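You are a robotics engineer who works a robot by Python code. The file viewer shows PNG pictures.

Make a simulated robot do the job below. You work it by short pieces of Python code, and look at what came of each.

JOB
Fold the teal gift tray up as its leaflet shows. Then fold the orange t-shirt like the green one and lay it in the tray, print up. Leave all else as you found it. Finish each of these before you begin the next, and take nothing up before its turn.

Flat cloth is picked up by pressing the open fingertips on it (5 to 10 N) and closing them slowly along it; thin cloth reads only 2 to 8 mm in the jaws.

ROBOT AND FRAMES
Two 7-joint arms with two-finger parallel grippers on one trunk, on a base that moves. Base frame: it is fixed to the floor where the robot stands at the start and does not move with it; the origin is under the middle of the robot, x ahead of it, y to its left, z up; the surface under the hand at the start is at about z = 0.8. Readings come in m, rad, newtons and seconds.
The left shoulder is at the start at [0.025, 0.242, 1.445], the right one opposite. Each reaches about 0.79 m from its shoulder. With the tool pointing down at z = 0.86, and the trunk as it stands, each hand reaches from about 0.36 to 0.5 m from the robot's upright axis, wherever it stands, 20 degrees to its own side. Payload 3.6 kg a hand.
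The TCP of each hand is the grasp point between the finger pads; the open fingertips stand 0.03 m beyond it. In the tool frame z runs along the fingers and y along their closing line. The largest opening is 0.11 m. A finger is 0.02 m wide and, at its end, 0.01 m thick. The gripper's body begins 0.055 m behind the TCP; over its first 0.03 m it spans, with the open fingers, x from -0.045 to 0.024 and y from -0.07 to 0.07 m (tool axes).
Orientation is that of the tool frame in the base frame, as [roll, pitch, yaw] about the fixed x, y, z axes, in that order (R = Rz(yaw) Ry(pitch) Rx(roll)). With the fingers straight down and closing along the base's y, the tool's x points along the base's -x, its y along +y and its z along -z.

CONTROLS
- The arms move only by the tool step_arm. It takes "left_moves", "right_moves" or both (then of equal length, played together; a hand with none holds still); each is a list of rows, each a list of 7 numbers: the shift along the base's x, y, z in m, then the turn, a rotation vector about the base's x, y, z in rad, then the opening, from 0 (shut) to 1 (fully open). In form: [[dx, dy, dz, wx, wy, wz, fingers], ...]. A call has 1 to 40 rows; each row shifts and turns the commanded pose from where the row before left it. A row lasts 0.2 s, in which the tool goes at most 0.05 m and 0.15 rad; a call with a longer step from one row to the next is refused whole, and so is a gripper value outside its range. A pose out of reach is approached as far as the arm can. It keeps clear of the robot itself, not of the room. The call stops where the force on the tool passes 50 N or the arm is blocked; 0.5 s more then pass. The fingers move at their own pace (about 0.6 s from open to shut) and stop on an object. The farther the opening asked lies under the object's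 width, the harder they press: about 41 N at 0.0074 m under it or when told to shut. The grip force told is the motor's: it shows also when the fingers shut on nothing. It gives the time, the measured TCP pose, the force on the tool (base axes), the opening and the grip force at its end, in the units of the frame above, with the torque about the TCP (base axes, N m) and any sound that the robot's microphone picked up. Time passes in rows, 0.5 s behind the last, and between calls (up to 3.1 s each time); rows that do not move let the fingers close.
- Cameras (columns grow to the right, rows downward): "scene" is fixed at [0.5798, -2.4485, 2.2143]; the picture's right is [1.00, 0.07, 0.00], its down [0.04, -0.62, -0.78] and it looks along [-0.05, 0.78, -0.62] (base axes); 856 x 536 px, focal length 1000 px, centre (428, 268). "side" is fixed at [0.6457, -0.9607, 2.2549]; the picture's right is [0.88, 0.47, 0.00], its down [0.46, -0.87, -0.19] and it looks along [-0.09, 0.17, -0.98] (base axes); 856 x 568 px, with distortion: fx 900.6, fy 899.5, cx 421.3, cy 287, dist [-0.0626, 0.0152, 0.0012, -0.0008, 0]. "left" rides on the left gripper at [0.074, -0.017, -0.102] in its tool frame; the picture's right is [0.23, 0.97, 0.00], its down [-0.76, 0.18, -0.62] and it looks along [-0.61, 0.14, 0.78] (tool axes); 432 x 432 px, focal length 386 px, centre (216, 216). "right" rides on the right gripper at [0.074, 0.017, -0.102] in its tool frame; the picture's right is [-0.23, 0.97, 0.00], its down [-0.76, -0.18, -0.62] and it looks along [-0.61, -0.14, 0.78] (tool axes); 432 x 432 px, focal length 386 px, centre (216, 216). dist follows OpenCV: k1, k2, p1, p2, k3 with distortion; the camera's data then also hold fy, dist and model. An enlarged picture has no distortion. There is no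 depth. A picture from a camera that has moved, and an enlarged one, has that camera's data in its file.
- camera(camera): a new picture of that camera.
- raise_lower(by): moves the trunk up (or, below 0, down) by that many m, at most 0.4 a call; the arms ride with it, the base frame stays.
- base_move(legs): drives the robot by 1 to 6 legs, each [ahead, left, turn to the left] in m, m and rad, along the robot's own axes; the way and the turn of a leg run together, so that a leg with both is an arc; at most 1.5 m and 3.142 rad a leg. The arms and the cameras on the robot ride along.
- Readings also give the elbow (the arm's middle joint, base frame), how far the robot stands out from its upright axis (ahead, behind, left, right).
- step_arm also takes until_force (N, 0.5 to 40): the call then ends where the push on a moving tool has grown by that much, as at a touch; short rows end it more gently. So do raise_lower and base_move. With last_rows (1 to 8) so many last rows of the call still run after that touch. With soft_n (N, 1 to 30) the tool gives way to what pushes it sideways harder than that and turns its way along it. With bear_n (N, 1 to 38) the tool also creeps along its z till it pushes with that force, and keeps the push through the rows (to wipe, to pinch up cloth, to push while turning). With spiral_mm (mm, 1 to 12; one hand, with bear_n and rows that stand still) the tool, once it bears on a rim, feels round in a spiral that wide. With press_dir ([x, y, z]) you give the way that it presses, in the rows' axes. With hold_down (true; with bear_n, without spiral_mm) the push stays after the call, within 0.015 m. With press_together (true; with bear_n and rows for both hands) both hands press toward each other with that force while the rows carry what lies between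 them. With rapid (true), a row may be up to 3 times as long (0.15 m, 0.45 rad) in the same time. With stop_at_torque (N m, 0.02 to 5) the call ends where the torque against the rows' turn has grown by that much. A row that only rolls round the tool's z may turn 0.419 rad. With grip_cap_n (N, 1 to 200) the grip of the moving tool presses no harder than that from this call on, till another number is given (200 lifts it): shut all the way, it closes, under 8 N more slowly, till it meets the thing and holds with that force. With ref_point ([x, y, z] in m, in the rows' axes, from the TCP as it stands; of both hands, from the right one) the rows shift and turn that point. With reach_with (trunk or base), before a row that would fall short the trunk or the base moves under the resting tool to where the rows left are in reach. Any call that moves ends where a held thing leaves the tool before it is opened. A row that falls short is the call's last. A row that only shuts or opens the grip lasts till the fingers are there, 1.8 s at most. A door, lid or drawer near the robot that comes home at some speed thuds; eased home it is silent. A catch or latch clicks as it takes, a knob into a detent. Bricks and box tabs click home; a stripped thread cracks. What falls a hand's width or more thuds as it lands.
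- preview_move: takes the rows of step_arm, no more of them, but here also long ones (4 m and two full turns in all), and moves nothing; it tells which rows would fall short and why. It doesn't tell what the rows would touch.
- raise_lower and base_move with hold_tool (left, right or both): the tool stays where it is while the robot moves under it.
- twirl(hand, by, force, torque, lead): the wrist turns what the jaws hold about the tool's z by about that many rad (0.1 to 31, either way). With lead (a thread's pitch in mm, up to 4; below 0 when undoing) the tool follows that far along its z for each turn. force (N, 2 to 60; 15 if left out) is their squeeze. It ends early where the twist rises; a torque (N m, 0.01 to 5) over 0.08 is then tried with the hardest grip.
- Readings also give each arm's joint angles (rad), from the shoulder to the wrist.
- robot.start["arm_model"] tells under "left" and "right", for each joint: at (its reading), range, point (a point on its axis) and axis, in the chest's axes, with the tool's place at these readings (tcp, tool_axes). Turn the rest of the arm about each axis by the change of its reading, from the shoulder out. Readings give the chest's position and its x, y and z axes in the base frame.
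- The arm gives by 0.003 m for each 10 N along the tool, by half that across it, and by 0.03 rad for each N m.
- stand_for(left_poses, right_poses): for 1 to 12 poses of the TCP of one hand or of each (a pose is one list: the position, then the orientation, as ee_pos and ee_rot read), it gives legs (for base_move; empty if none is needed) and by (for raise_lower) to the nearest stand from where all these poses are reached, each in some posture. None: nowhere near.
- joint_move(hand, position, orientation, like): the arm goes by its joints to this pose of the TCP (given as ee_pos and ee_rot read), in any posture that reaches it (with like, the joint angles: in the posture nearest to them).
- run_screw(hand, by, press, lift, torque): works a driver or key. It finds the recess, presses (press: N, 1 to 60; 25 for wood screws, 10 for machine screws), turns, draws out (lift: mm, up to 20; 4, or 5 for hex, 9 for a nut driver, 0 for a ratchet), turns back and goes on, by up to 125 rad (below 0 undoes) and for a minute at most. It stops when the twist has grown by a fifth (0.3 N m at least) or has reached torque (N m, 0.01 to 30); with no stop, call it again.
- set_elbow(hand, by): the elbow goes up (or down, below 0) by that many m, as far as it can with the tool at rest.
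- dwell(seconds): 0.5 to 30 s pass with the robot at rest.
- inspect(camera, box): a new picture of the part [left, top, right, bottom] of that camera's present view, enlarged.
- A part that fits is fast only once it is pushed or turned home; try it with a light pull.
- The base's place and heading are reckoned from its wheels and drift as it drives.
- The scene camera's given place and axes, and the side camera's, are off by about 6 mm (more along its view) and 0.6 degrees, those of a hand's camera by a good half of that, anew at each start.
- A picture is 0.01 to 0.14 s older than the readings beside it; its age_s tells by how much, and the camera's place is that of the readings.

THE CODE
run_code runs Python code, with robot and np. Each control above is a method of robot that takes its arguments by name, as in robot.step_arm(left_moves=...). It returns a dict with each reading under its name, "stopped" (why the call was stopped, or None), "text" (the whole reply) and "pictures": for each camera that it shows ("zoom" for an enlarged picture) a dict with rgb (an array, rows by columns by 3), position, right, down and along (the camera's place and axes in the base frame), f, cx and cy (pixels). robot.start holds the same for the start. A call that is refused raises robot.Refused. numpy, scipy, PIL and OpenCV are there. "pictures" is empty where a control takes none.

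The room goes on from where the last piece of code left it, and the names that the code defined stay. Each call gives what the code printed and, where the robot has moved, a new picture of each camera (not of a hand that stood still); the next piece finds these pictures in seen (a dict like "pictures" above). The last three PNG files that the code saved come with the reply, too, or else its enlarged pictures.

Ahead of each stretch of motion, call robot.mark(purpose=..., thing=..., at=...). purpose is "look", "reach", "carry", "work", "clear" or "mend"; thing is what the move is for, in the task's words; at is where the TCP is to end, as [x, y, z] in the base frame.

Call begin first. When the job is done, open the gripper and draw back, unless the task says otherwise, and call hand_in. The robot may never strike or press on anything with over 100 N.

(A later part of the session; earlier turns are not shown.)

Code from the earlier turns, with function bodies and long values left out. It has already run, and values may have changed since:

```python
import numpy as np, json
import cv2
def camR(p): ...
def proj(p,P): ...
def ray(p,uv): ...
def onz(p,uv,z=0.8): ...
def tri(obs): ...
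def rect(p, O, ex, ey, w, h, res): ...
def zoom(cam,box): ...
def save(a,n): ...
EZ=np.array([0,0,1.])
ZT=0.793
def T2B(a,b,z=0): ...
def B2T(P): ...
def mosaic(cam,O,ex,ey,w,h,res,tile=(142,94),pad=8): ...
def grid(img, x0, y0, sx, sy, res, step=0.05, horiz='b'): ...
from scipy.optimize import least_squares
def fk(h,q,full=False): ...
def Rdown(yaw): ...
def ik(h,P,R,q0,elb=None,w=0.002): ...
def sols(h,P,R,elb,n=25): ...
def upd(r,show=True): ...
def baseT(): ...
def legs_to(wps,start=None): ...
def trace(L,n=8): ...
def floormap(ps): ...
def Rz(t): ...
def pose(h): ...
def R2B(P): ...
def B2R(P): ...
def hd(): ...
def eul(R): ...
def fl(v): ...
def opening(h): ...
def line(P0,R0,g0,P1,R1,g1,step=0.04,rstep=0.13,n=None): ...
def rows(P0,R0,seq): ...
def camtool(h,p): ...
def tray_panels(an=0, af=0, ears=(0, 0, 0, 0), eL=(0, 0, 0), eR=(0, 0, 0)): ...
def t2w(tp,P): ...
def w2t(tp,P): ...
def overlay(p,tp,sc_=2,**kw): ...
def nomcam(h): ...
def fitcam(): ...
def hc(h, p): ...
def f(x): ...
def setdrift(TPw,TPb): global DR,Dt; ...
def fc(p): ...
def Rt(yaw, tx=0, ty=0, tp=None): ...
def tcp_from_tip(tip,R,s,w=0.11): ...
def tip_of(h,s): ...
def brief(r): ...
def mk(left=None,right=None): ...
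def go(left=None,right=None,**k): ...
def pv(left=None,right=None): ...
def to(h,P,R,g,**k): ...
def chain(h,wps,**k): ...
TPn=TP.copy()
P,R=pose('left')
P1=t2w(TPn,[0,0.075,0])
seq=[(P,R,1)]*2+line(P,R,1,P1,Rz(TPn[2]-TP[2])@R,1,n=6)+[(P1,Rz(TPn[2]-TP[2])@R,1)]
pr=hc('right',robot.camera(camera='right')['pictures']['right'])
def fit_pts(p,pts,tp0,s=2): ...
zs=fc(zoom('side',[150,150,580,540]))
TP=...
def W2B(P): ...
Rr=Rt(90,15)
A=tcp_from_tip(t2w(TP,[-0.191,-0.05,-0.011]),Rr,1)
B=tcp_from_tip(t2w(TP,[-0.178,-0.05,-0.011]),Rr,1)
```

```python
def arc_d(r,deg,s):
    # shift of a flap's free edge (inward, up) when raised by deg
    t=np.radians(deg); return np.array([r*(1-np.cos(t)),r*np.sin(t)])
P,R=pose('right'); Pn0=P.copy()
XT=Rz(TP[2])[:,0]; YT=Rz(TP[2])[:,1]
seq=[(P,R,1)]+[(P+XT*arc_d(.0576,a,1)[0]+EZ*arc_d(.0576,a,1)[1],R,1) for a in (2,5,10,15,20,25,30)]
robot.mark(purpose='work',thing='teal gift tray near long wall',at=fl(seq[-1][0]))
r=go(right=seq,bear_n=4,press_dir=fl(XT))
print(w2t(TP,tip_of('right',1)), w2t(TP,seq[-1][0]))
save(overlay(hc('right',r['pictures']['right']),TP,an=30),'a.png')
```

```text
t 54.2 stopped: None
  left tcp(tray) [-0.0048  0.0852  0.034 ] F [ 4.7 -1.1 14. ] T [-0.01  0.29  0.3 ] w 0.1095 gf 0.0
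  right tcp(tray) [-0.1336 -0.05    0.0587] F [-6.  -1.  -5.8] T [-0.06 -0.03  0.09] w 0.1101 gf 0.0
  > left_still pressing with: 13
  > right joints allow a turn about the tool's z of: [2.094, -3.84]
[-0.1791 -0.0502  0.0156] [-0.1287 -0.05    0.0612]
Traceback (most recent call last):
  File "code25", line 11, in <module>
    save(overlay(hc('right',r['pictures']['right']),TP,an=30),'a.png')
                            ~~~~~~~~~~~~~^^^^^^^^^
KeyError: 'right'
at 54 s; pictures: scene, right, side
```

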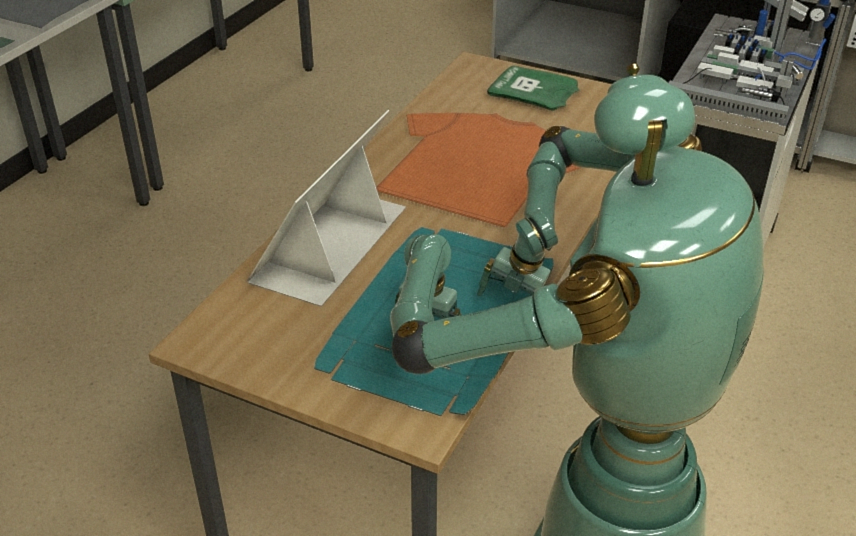

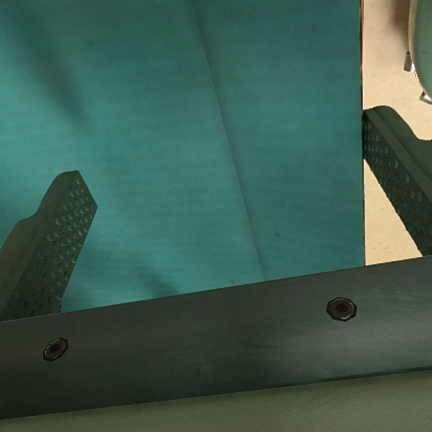

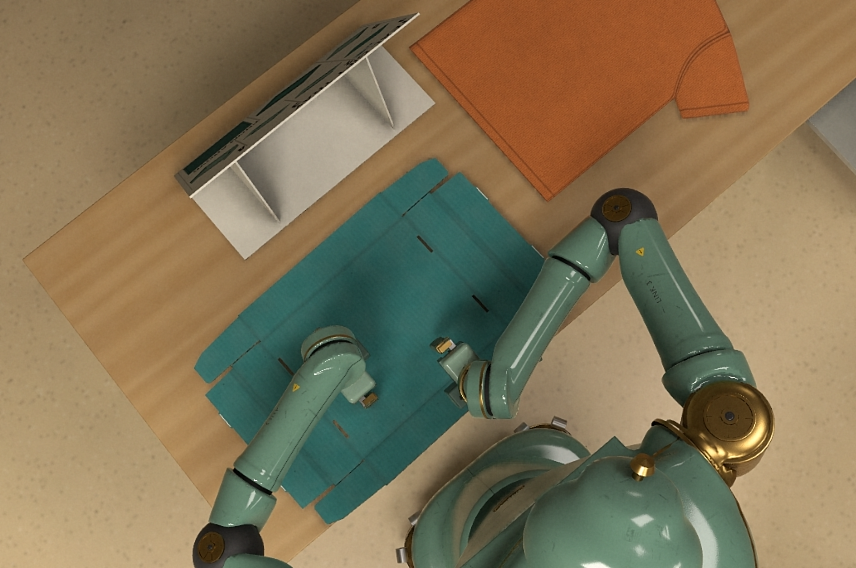

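```python
pr=hc('right',robot.camera(camera='right')['pictures']['right'])
save(overlay(pr,TP,an=25),'a.png')
zs=fc(zoom('side',[150,150,580,540])); save(overlay(zs,TP,an=25),'b.png')
zc=fc(zoom('scene',[300,215,580,425])); save(overlay(zc,TP,an=25),'c.png')
```

```text
at 54 s; pictures: a.png, b.png, c.png
```

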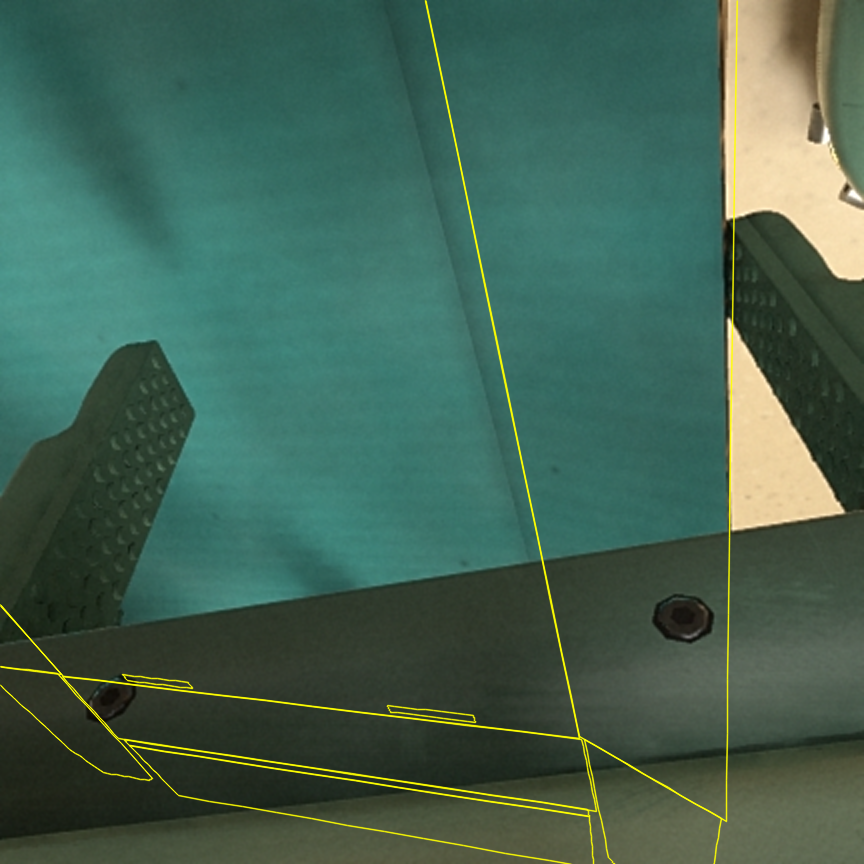

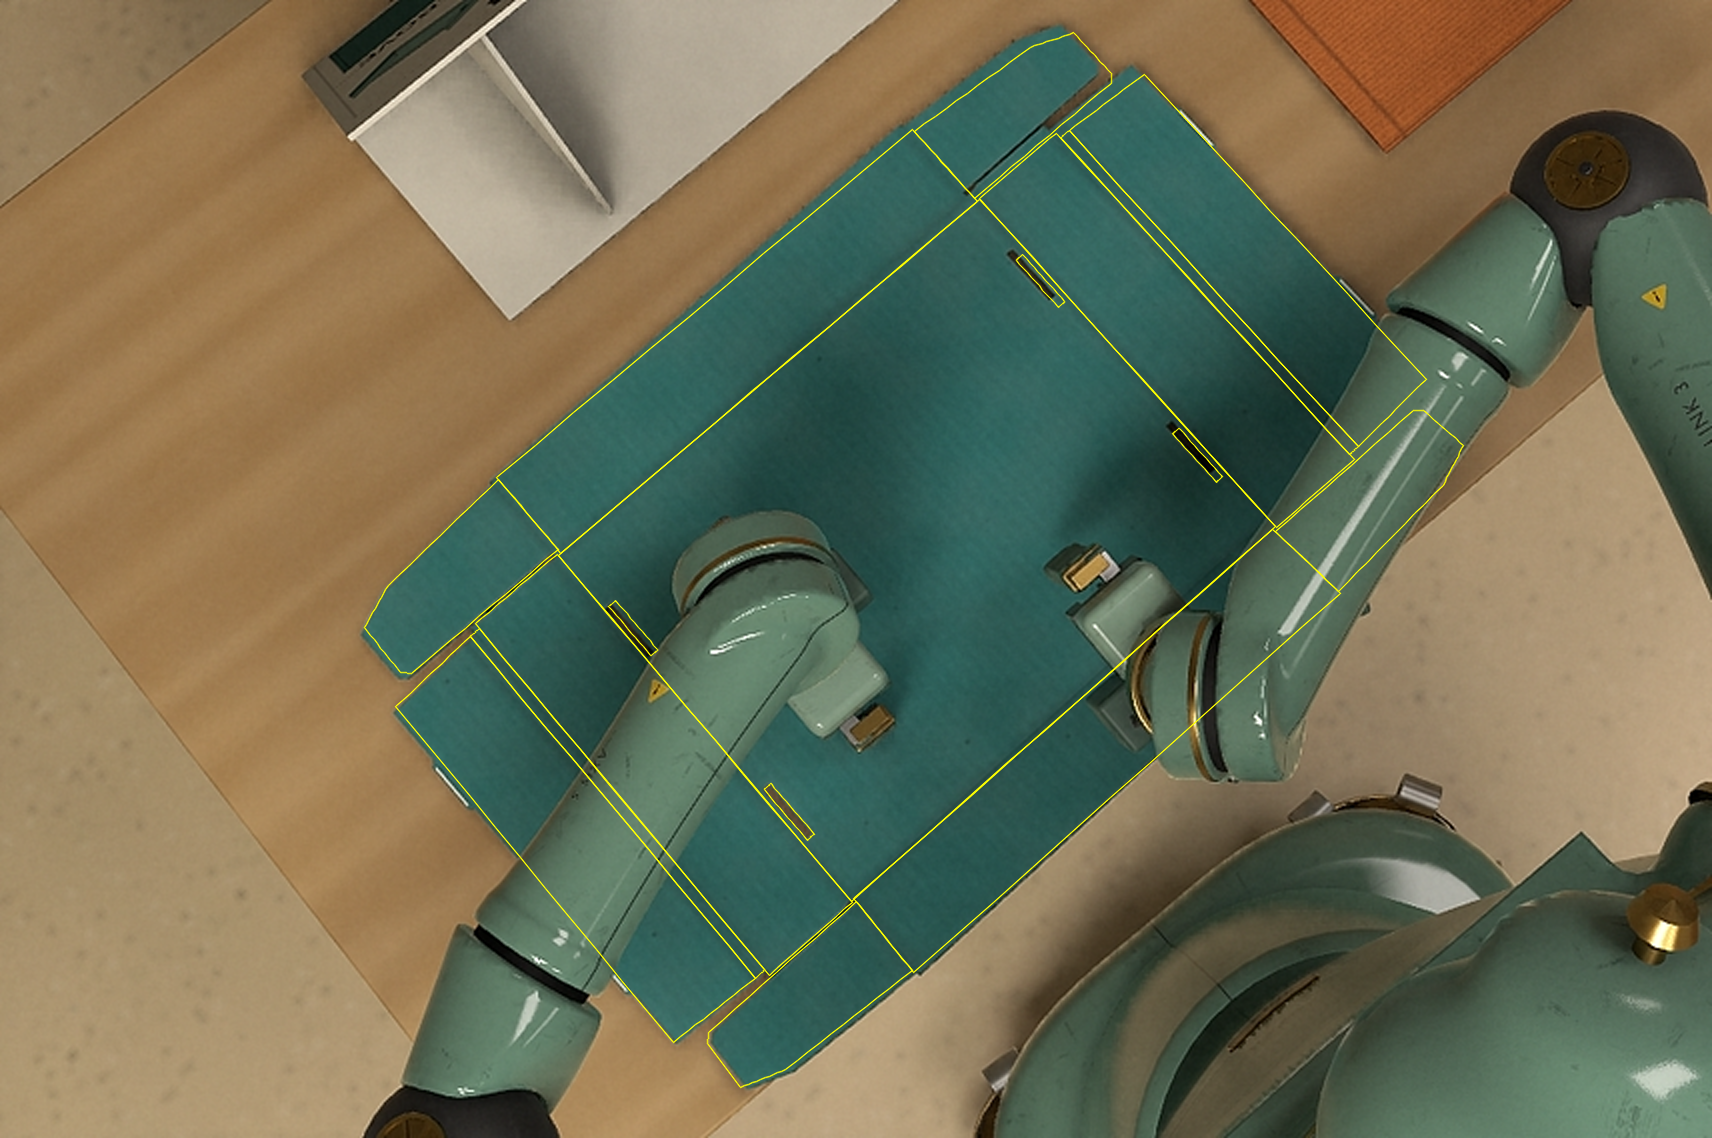

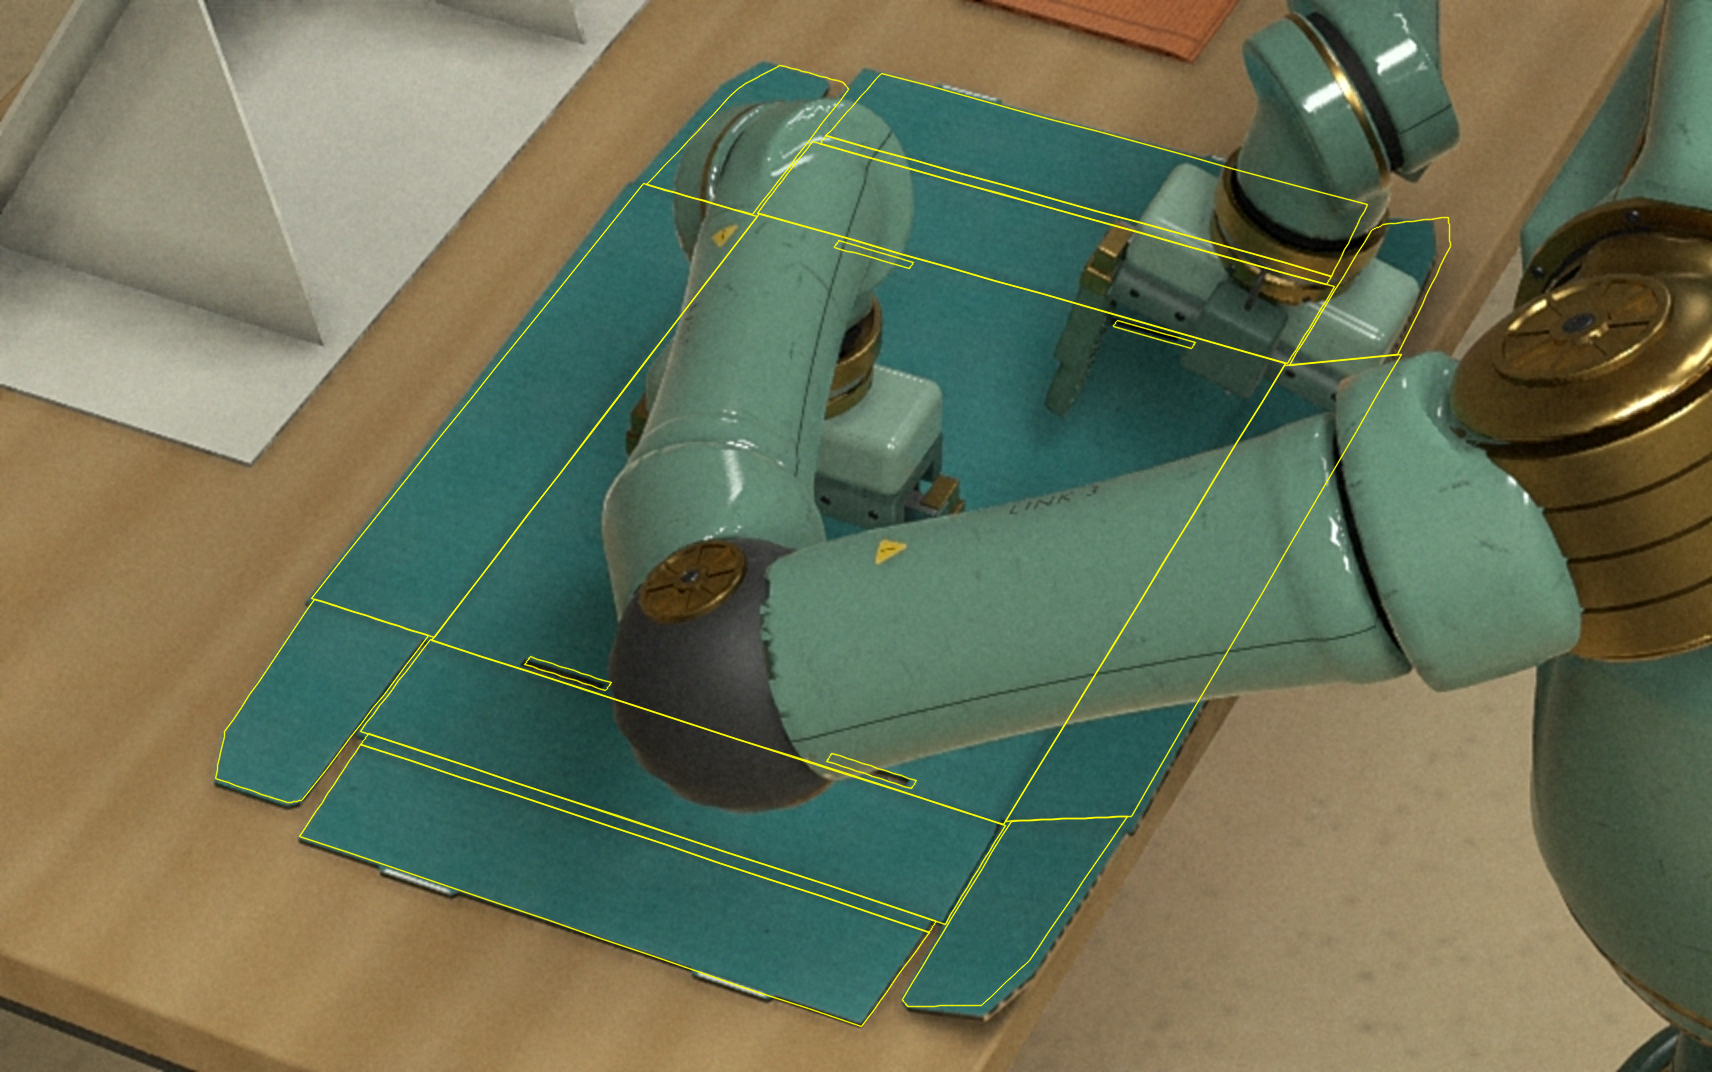

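```python
P,R=pose('left')
robot.mark(purpose='work',thing='teal gift tray near long wall',at=fl(t2w(TP,[-0.11,-0.05,0.085])))
r=go(left=[(P,R,1)]*3,bear_n=28,hold_down=True)
P,R=pose('right')
H=np.array([-0.1255,-0.001]); c0=np.array([-0.1804,0.0205])-H; a0=np.degrees(np.arctan2(c0[1],-c0[0])); r0=np.linalg.norm(c0); print(a0,r0)
def dC(a,r_): return np.array([-r_*np.cos(np.radians(a)),r_*np.sin(np.radians(a))])-c0
seq=[]
for a in (28,36,44,52,60,68,75):
    d=dC(a,r0-0.0012*(a-a0)/(75-a0)); seq.append((P+XT*d[0]+EZ*d[1],R,1))
r=go(right=seq)
print(w2t(TP,tip_of('right',1)))
pr=hc('right',robot.camera(camera='right')['pictures']['right'])
save(overlay(pr,TP,an=75),'a.png')
```

```text
t 55.0 stopped: None
  left tcp(tray) [-0.0048  0.085   0.033 ] F [ 3.8  0.1 28.5] T [0.16 0.45 0.31] w 0.1095 gf 0.1
  right tcp(tray) [-0.1339 -0.0498  0.0596] F [-5.5 -0.4 -5.2] T [ 0.   -0.03  0.05] w 0.1101 gf 0.0
  > left_mean force: [-3.5, 1.67, 22.88]
  > left_still pressing with: 28
  > right_mean force: [5.54, -1.15, -5.24]
  > left joints allow a turn about the tool's z of: [3.316, -2.793]
21.386360705841476 0.058959816824681544
t 56.8 stopped: None
  left tcp(tray) [-0.0047  0.0849  0.033 ] F [ 4.3  0.6 27.6] T [0.13 0.42 0.35] w 0.1095 gf 0.0
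  right tcp(tray) [-0.0943 -0.0491  0.0967] F [-7.1  0.7  2. ] T [0.07 0.32 0.02] w 0.1101 gf 0.1
  > left_still pressing with: 28
  > right joints allow a turn about the tool's z of: [2.094, -3.84]
[-0.1404 -0.0489  0.0542]
at 57 s; pictures: scene, right, side, a.png
```

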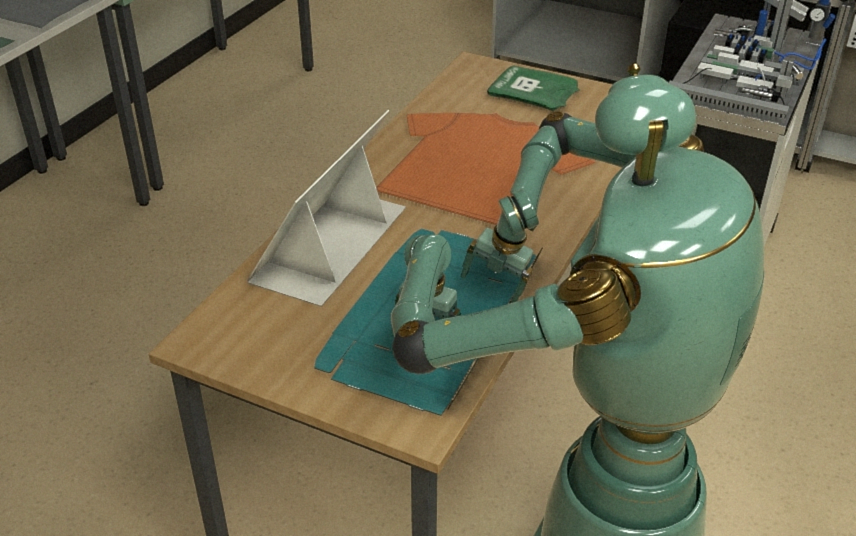

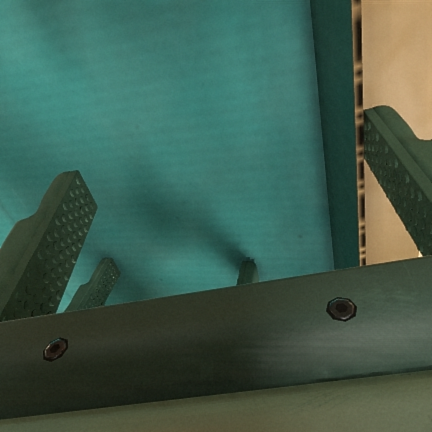

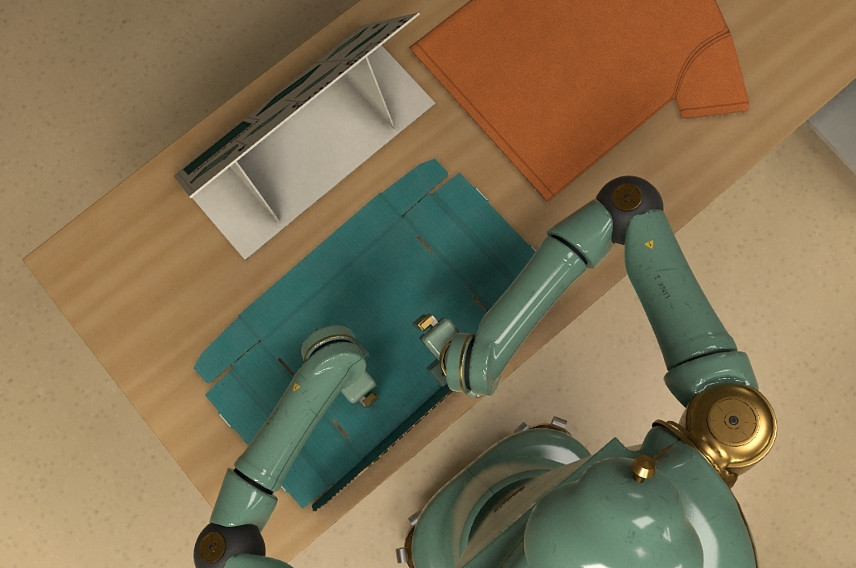

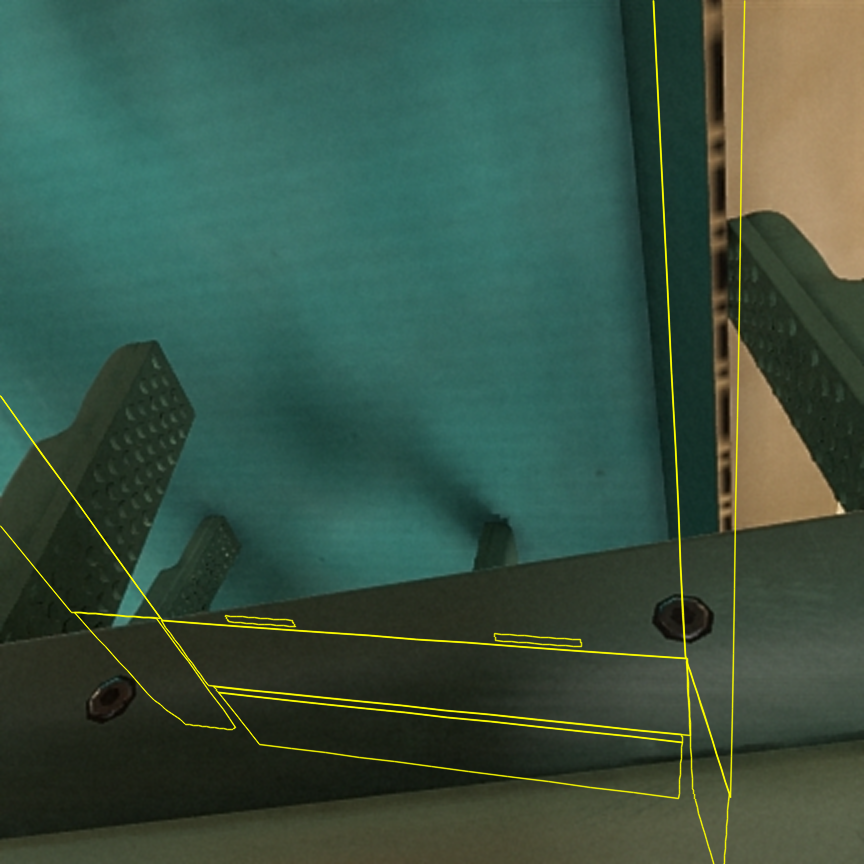

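```python
P,R=pose('right')
def walltip(s,a,rho,y,hx,zb=0.002):
    t=np.radians(a); return t2w(TP,[hx+s*(rho*np.cos(t)+0.002*np.sin(t)),y,rho*np.sin(t)-0.002*np.cos(t)+zb])
seq=[(tcp_from_tip(walltip(-1,a,rho,-0.049,-0.124),R,1),R,1) for a,rho in ((85,.050),(95,.048),(106,.047),(117,.047))]
r=go(right=seq); print(w2t(TP,tip_of('right',1)))
zs=fc(zoom('side',[150,150,580,540])); save(overlay(zs,TP,an=117),'a.png')
seq=[(tcp_from_tip(walltip(-1,a,rho,-0.049,-0.124),R,1),R,1) for a,rho in ((108,.047),(100,.047))]
r=go(right=seq); print(w2t(TP,tip_of('right',1)))
pr=hc('right',robot.camera(camera='right')['pictures']['right'])
save(overlay(pr,TP,an=100),'b.png')
```

```text
t 57.9 stopped: None
  left tcp(tray) [-0.0047  0.0849  0.033 ] F [ 4.4 -0.  27.6] T [0.15 0.43 0.33] w 0.1095 gf 0.1
  right tcp(tray) [-0.0574 -0.0488  0.0879] F [-6.   1.7  2.2] T [ 0.06  0.35 -0.03] w 0.1101 gf 0.6
  > left_still pressing with: 28
  > right joints allow a turn about the tool's z of: [2.269, -3.491]
[-0.1034 -0.0485  0.0453]
t 58.7 stopped: None
  left tcp(tray) [-0.0047  0.0849  0.033 ] F [ 3.4  0.6 28. ] T [0.18 0.41 0.34] w 0.1095 gf 0.1
  right tcp(tray) [-0.0706 -0.0497  0.0909] F [-3.3 -0.4  3. ] T [0.07 0.29 0.06] w 0.1101 gf 0.0
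  > left_still pressing with: 28
  > right joints allow a turn about the tool's z of: [2.269, -3.665]
[-0.1164 -0.0496  0.048 ]
at 59 s; pictures: scene, right, side, a.png, b.png
```

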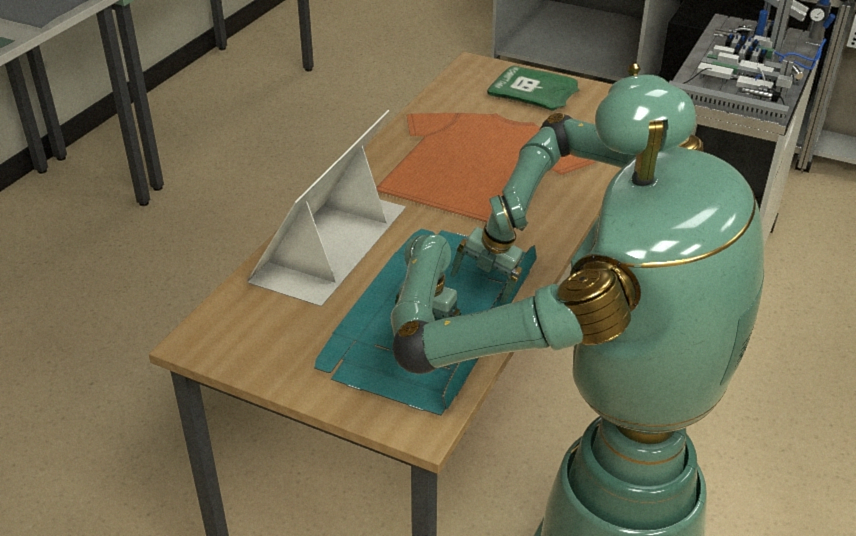

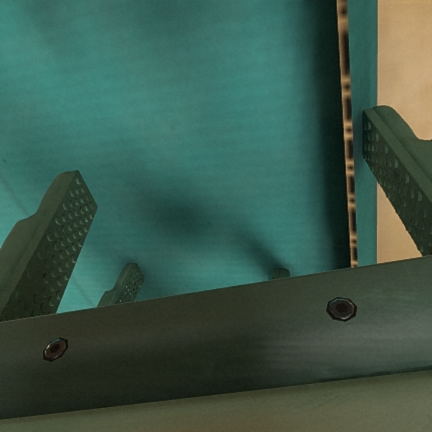

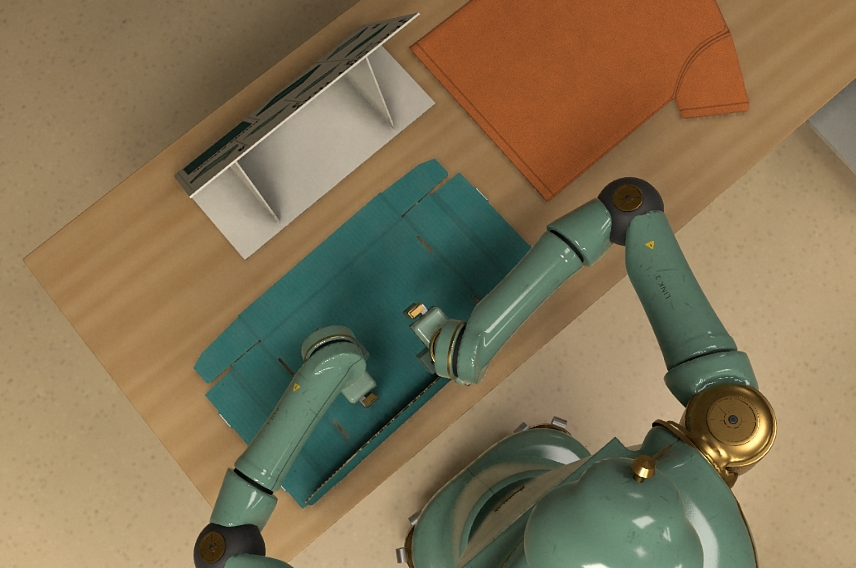

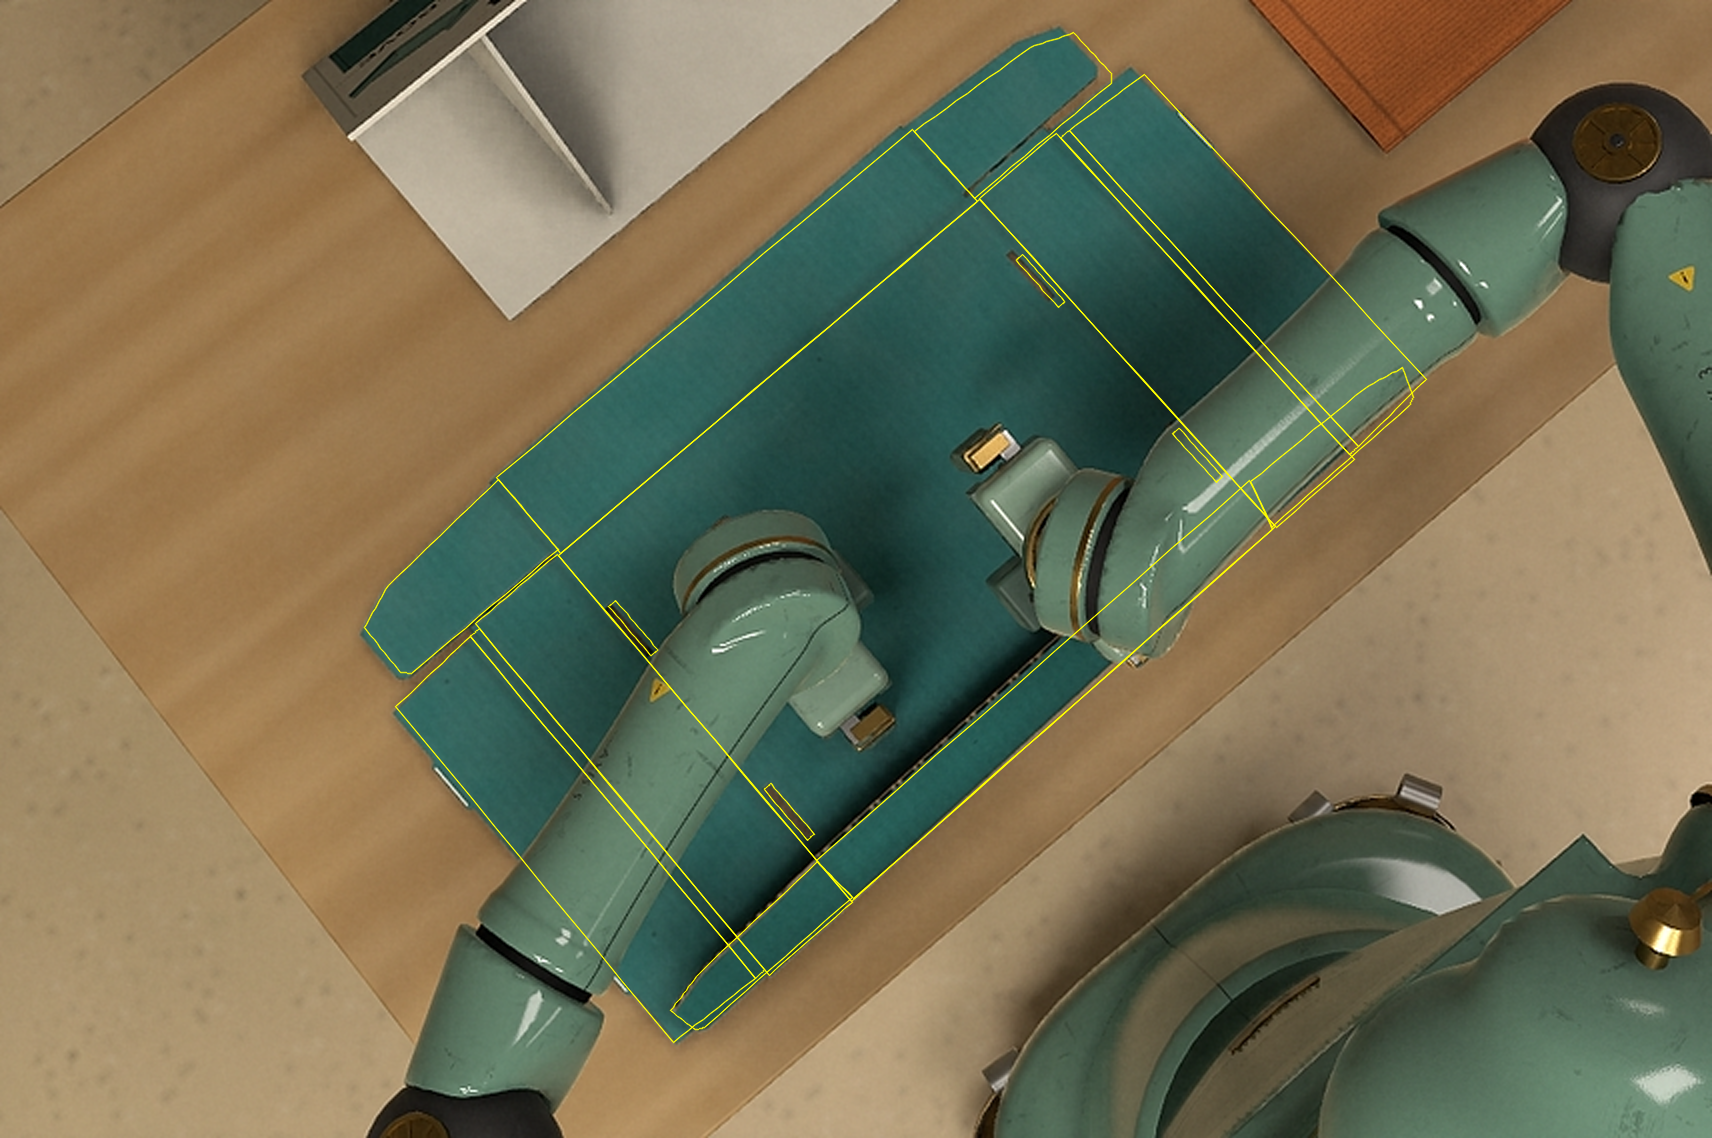

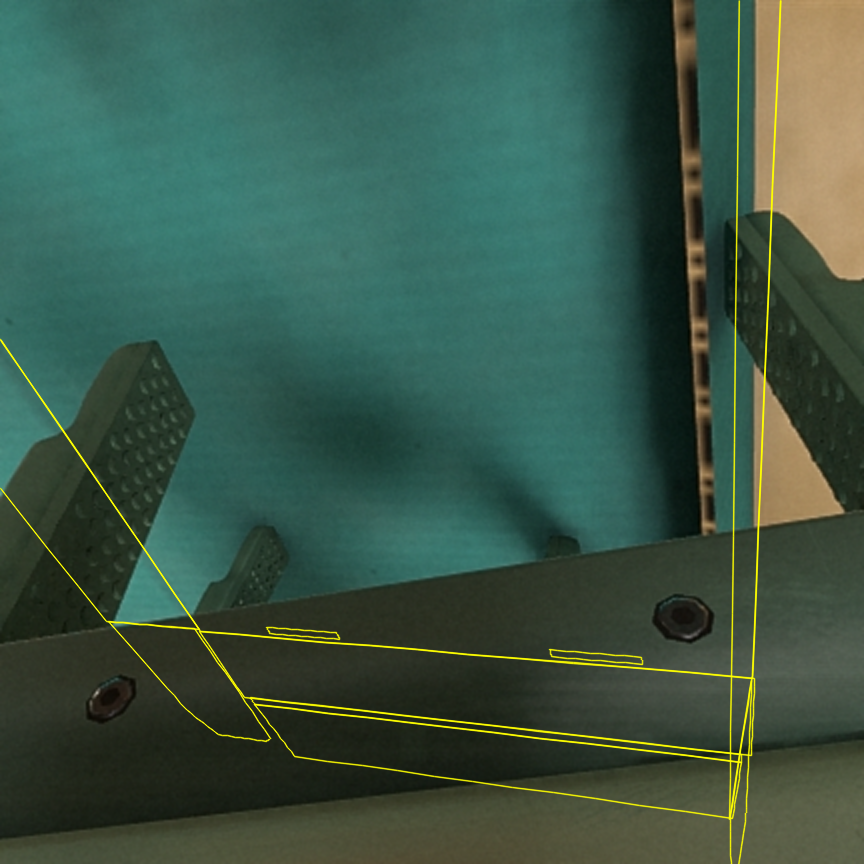

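```python
P,R=pose('right'); R=Rt(90,15)
seq=[(tcp_from_tip(walltip(-1,a,rho,-0.049,-0.124),R,1),R,1) for a,rho in ((111,.047),(122,.047),(131,.047))]
r=go(right=seq); print(w2t(TP,tip_of('right',1)))
zs=fc(zoom('side',[150,150,580,540])); save(overlay(zs,TP,an=135),'a.png')
robot.mark(purpose='clear',thing='teal gift tray near long wall',at=fl(tcp_from_tip(t2w(TP,[-0.132,-0.049,0.075]),R,1)))
seq=[(tcp_from_tip(walltip(-1,a,rho,-0.049,-0.124),R,1),R,1) for a,rho in ((115,.048),(98,.052),(85,.060),(84,.075))]
r=go(right=seq)
zs=fc(zoom('side',[150,150,580,540])); save(overlay(zs,TP,an=90),'b.png')
```

```text
t 59.6 stopped: None
  left tcp(tray) [-0.0047  0.0849  0.033 ] F [ 4.3  0.6 27.2] T [0.17 0.43 0.35] w 0.1095 gf 0.0
  right tcp(tray) [-0.0503 -0.0487  0.0817] F [-5.8 -0.9  3.1] T [-0.04  0.37  0.07] w 0.1101 gf 0.1
  > left_still pressing with: 28
  > right joints allow a turn about the tool's z of: [2.269, -3.491]
[-0.0961 -0.0489  0.0388]
t 61.0 stopped: None
  left tcp(tray) [-0.0047  0.0849  0.033 ] F [ 2.6  0.7 28.4] T [0.17 0.38 0.33] w 0.1095 gf 0.1
  right tcp(tray) [-0.0865 -0.0495  0.1187] F [ 0.2 -0.4  0.1] T [0.04 0.03 0.01] w 0.1101 gf 0.0
  > left_still pressing with: 28
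  > right joints allow a turn about the tool's z of: [2.094, -3.84]
at 61 s; pictures: scene, right, side, a.png, b.png
```

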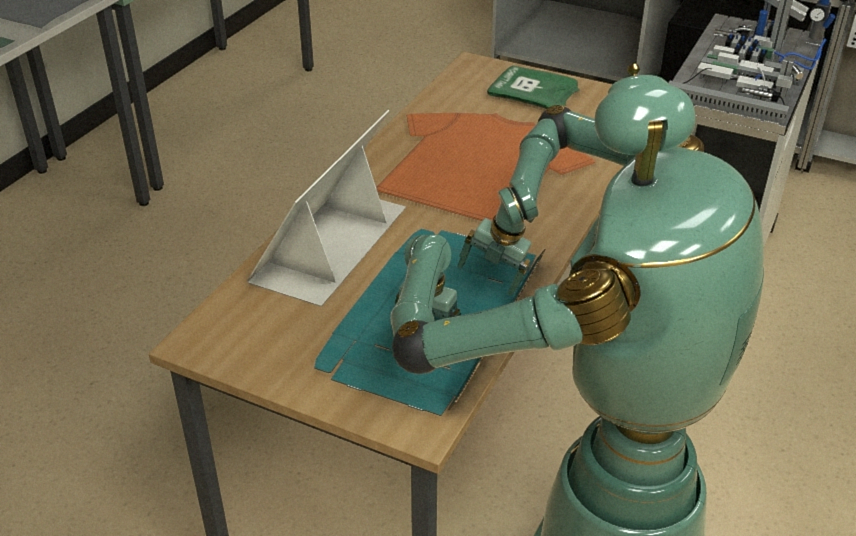

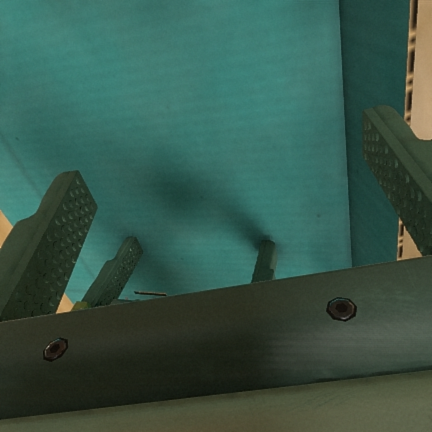

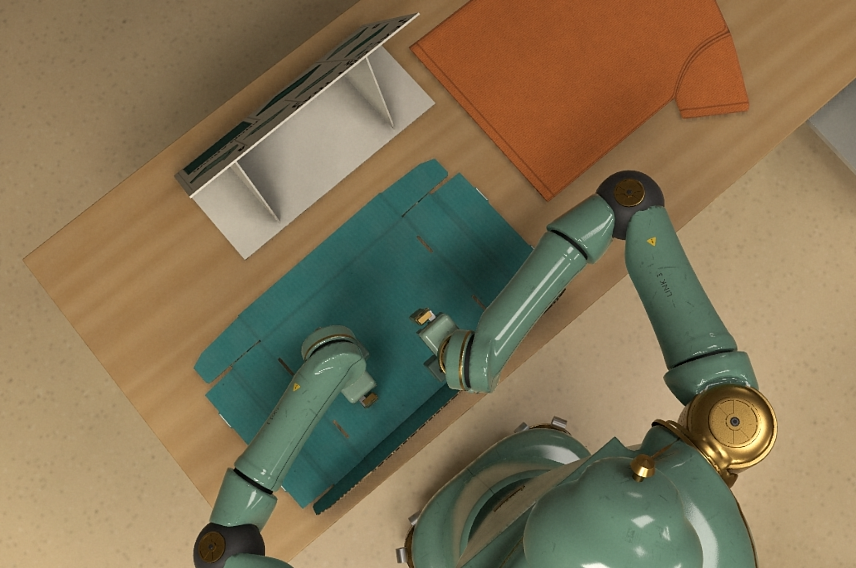

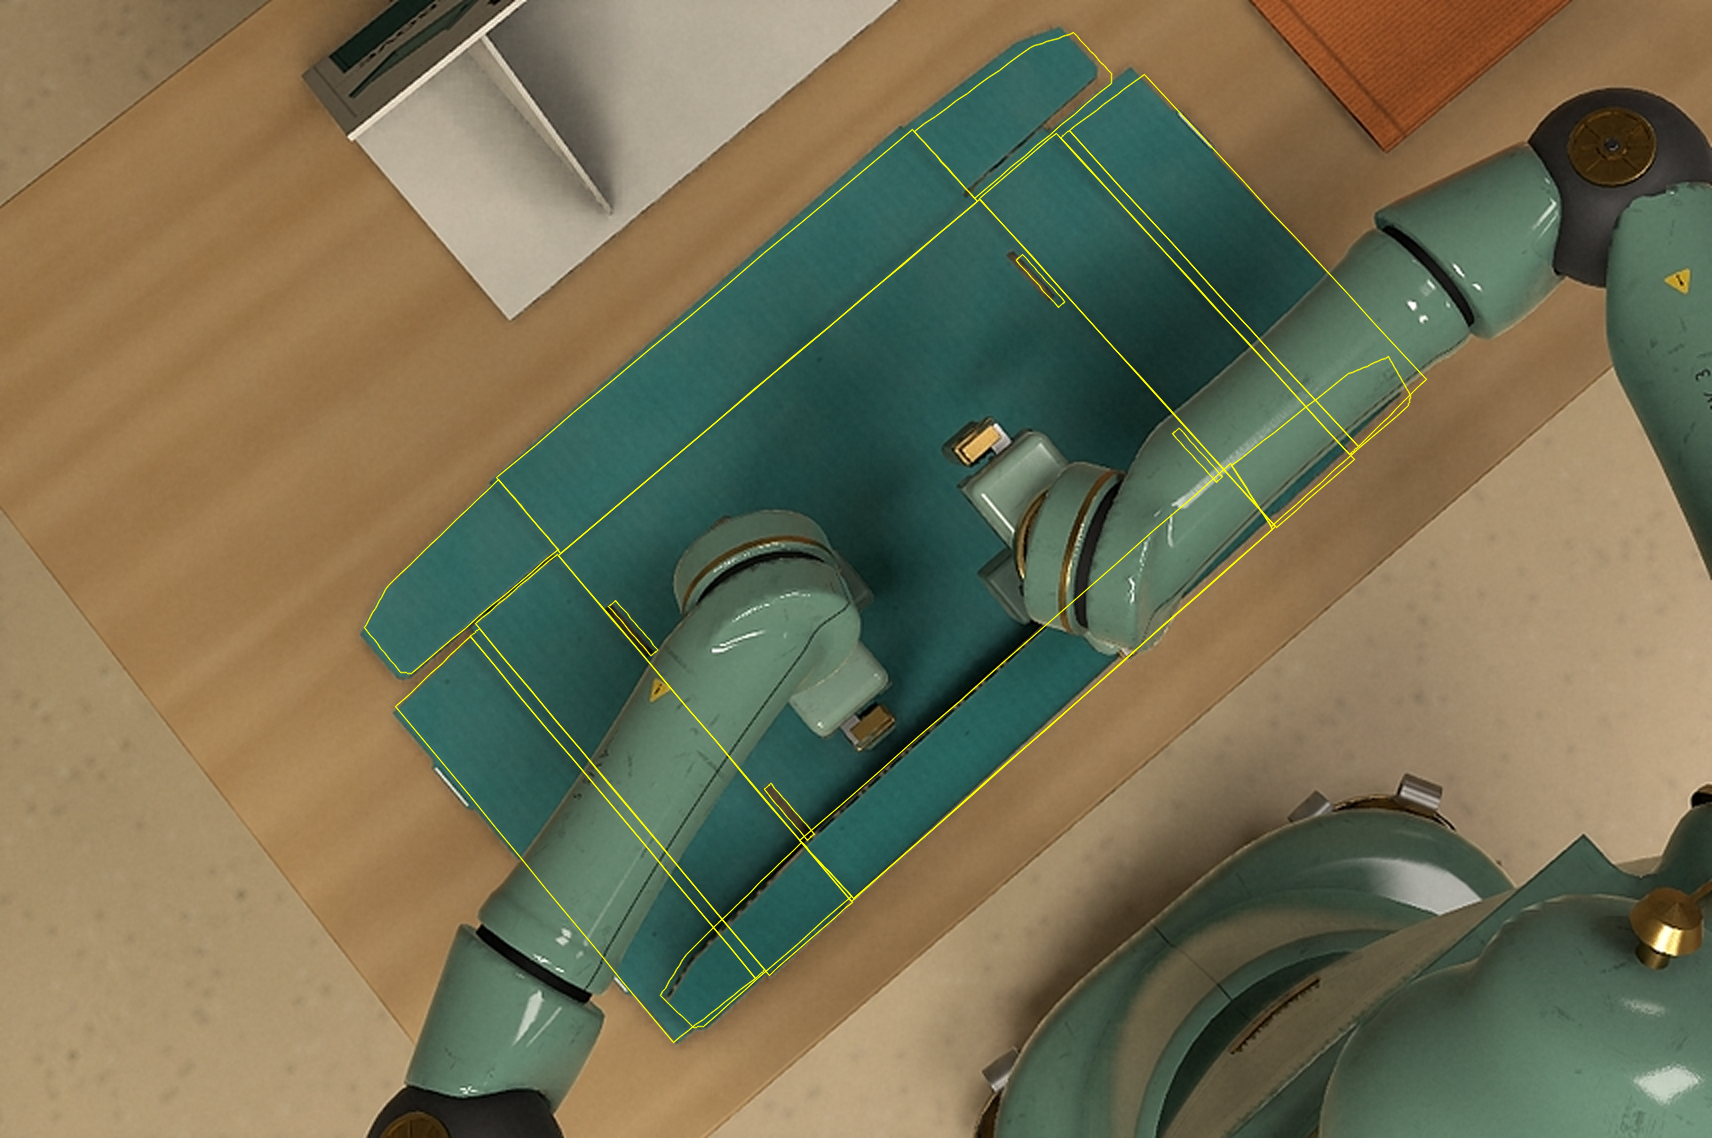

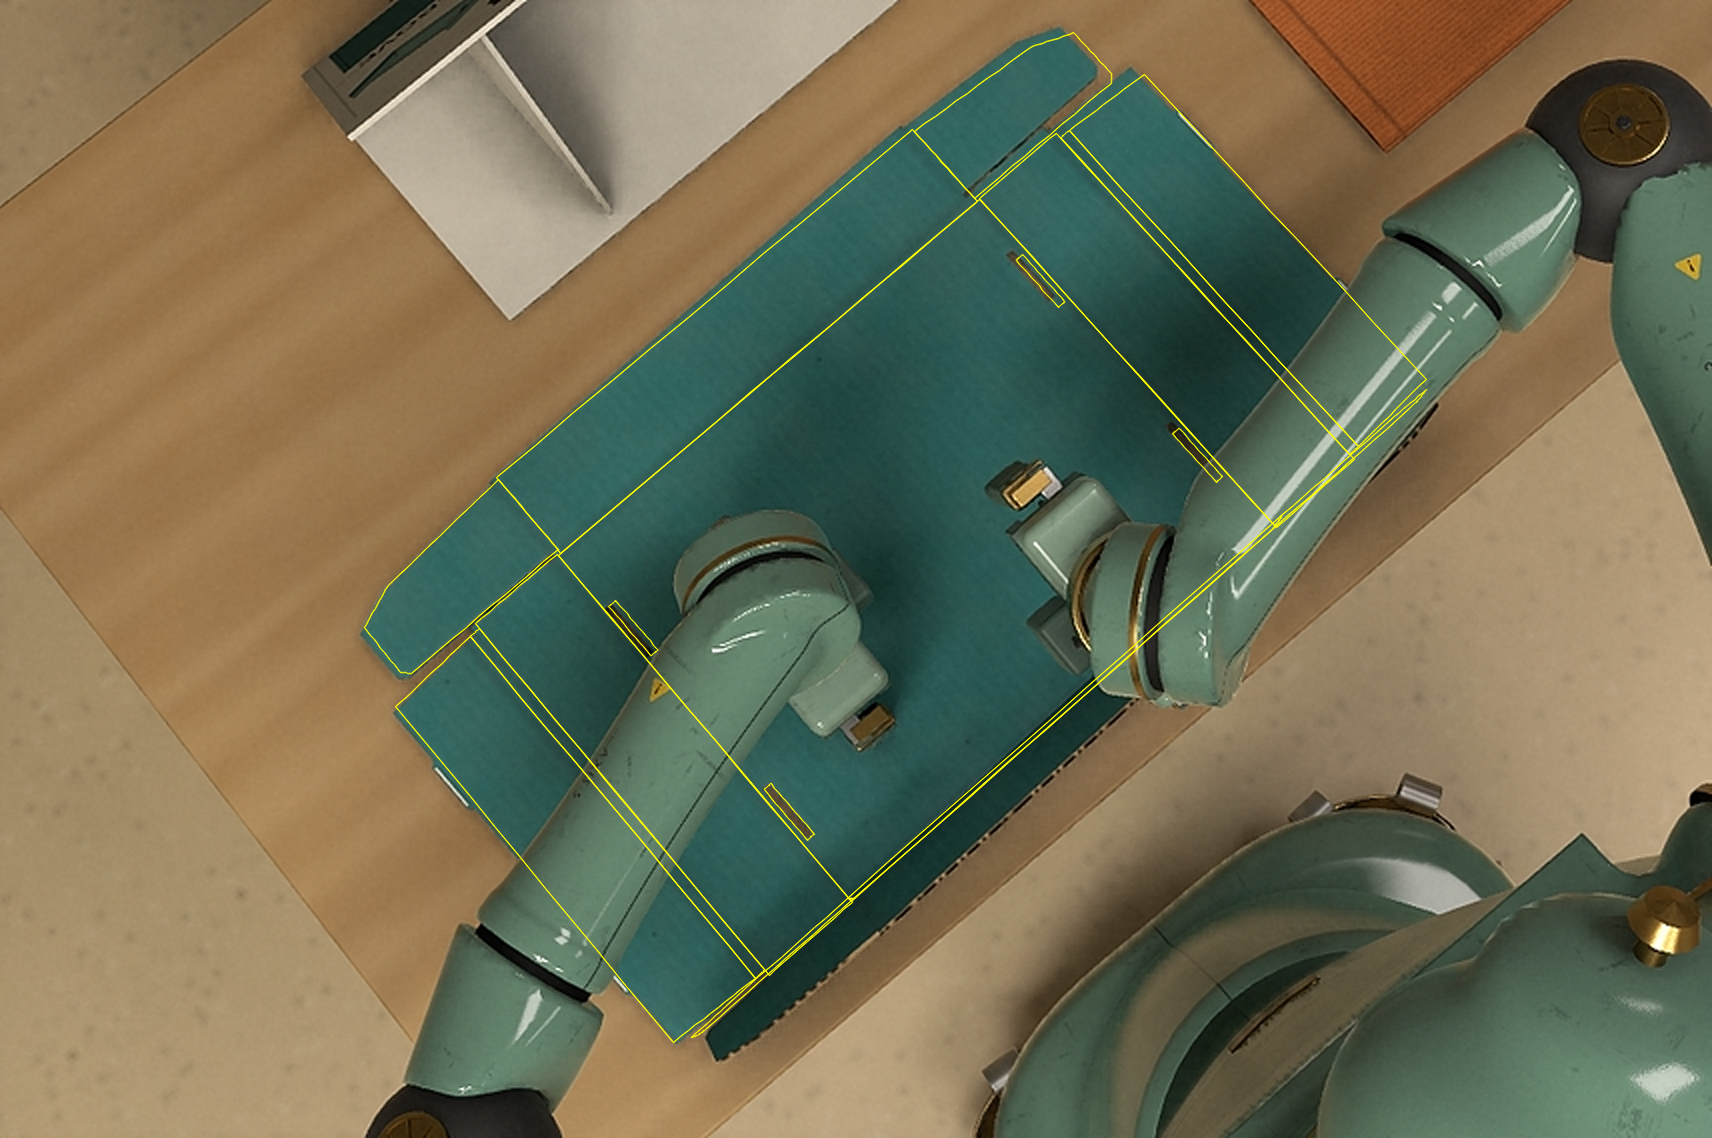

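```python
zs=fc(zoom('side',[150,150,580,540]))
TP=fit_pts(zs,[((1033,277),(.0678,-.1523,0)),((1191,449),(-.0678,-.1523,0)),((790,811),(-.0678,.1523,0)),((1130,68),(.1212,-.2803,0)),((394,711),(.1212,.2803,0)),((676,1043),(-.1212,.2803,0)),((903,127),(.1851,-.156,0))],TP)
print(TP)
def wall_angle(p,uv,s=-1,r=0.0576,k=2):
    o,d=ray(p,(np.array(uv)+0.5)/k-0.5); o=w2t(TP,o); d=d@Rz(TP[2]); best=[]
    A=np.arange(0,180,0.25); E=np.stack([s*(.1275+r*np.cos(np.radians(A))),r*np.sin(np.radians(A))],1)
    n=np.array([d[2],-d[0]]); n/=np.linalg.norm(n); e=(E-o[[0,2]])@n
    return [A[i] for i in range(len(A)-1) if e[i]*e[i+1]<=0]
print(wall_angle(zs,(1000,826)),wall_angle(zs,(900,917)),wall_angle(zs,(1100,733)))
pr=hc('right',robot.camera(camera='right')['pictures']['right'])
print(wall_angle(pr,(413,20),k=1),wall_angle(pr,(400,240),k=1))
z=hc('right',zoom('right',[215,200,335,320])); 
print(w2t(TP,tip_of('left',1)),w2t(TP,tip_of('left',-1)))
save(np.hstack([overlay(pr,TP,an=68),cv2.resize(z['rgb'],None,fx=2,fy=2)]),'a.png')
for uv in ((260,241),(274,243)): print(w2t(TP,onz(pr,uv,TP[3])))
```

```text
res [-0.5 -0.3  0.3 -0.4 -0.6 -0.1  1.4  0.1 -0.2  0.5  0.2  0.2 -0.6  0.1]
[ 0.511  -0.8019  2.7725  0.797 ]
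[np.float64(62.5)] [np.float64(62.75)] [np.float64(63.25)]
[np.float64(65.0)] [np.float64(64.75)]
[0.0483 0.0826 0.0029] [-0.0611  0.0858  0.003 ]
[-0.0591  0.0801  0.    ]
[-0.0698  0.082   0.    ]
at 61 s; pictures: a.png
```

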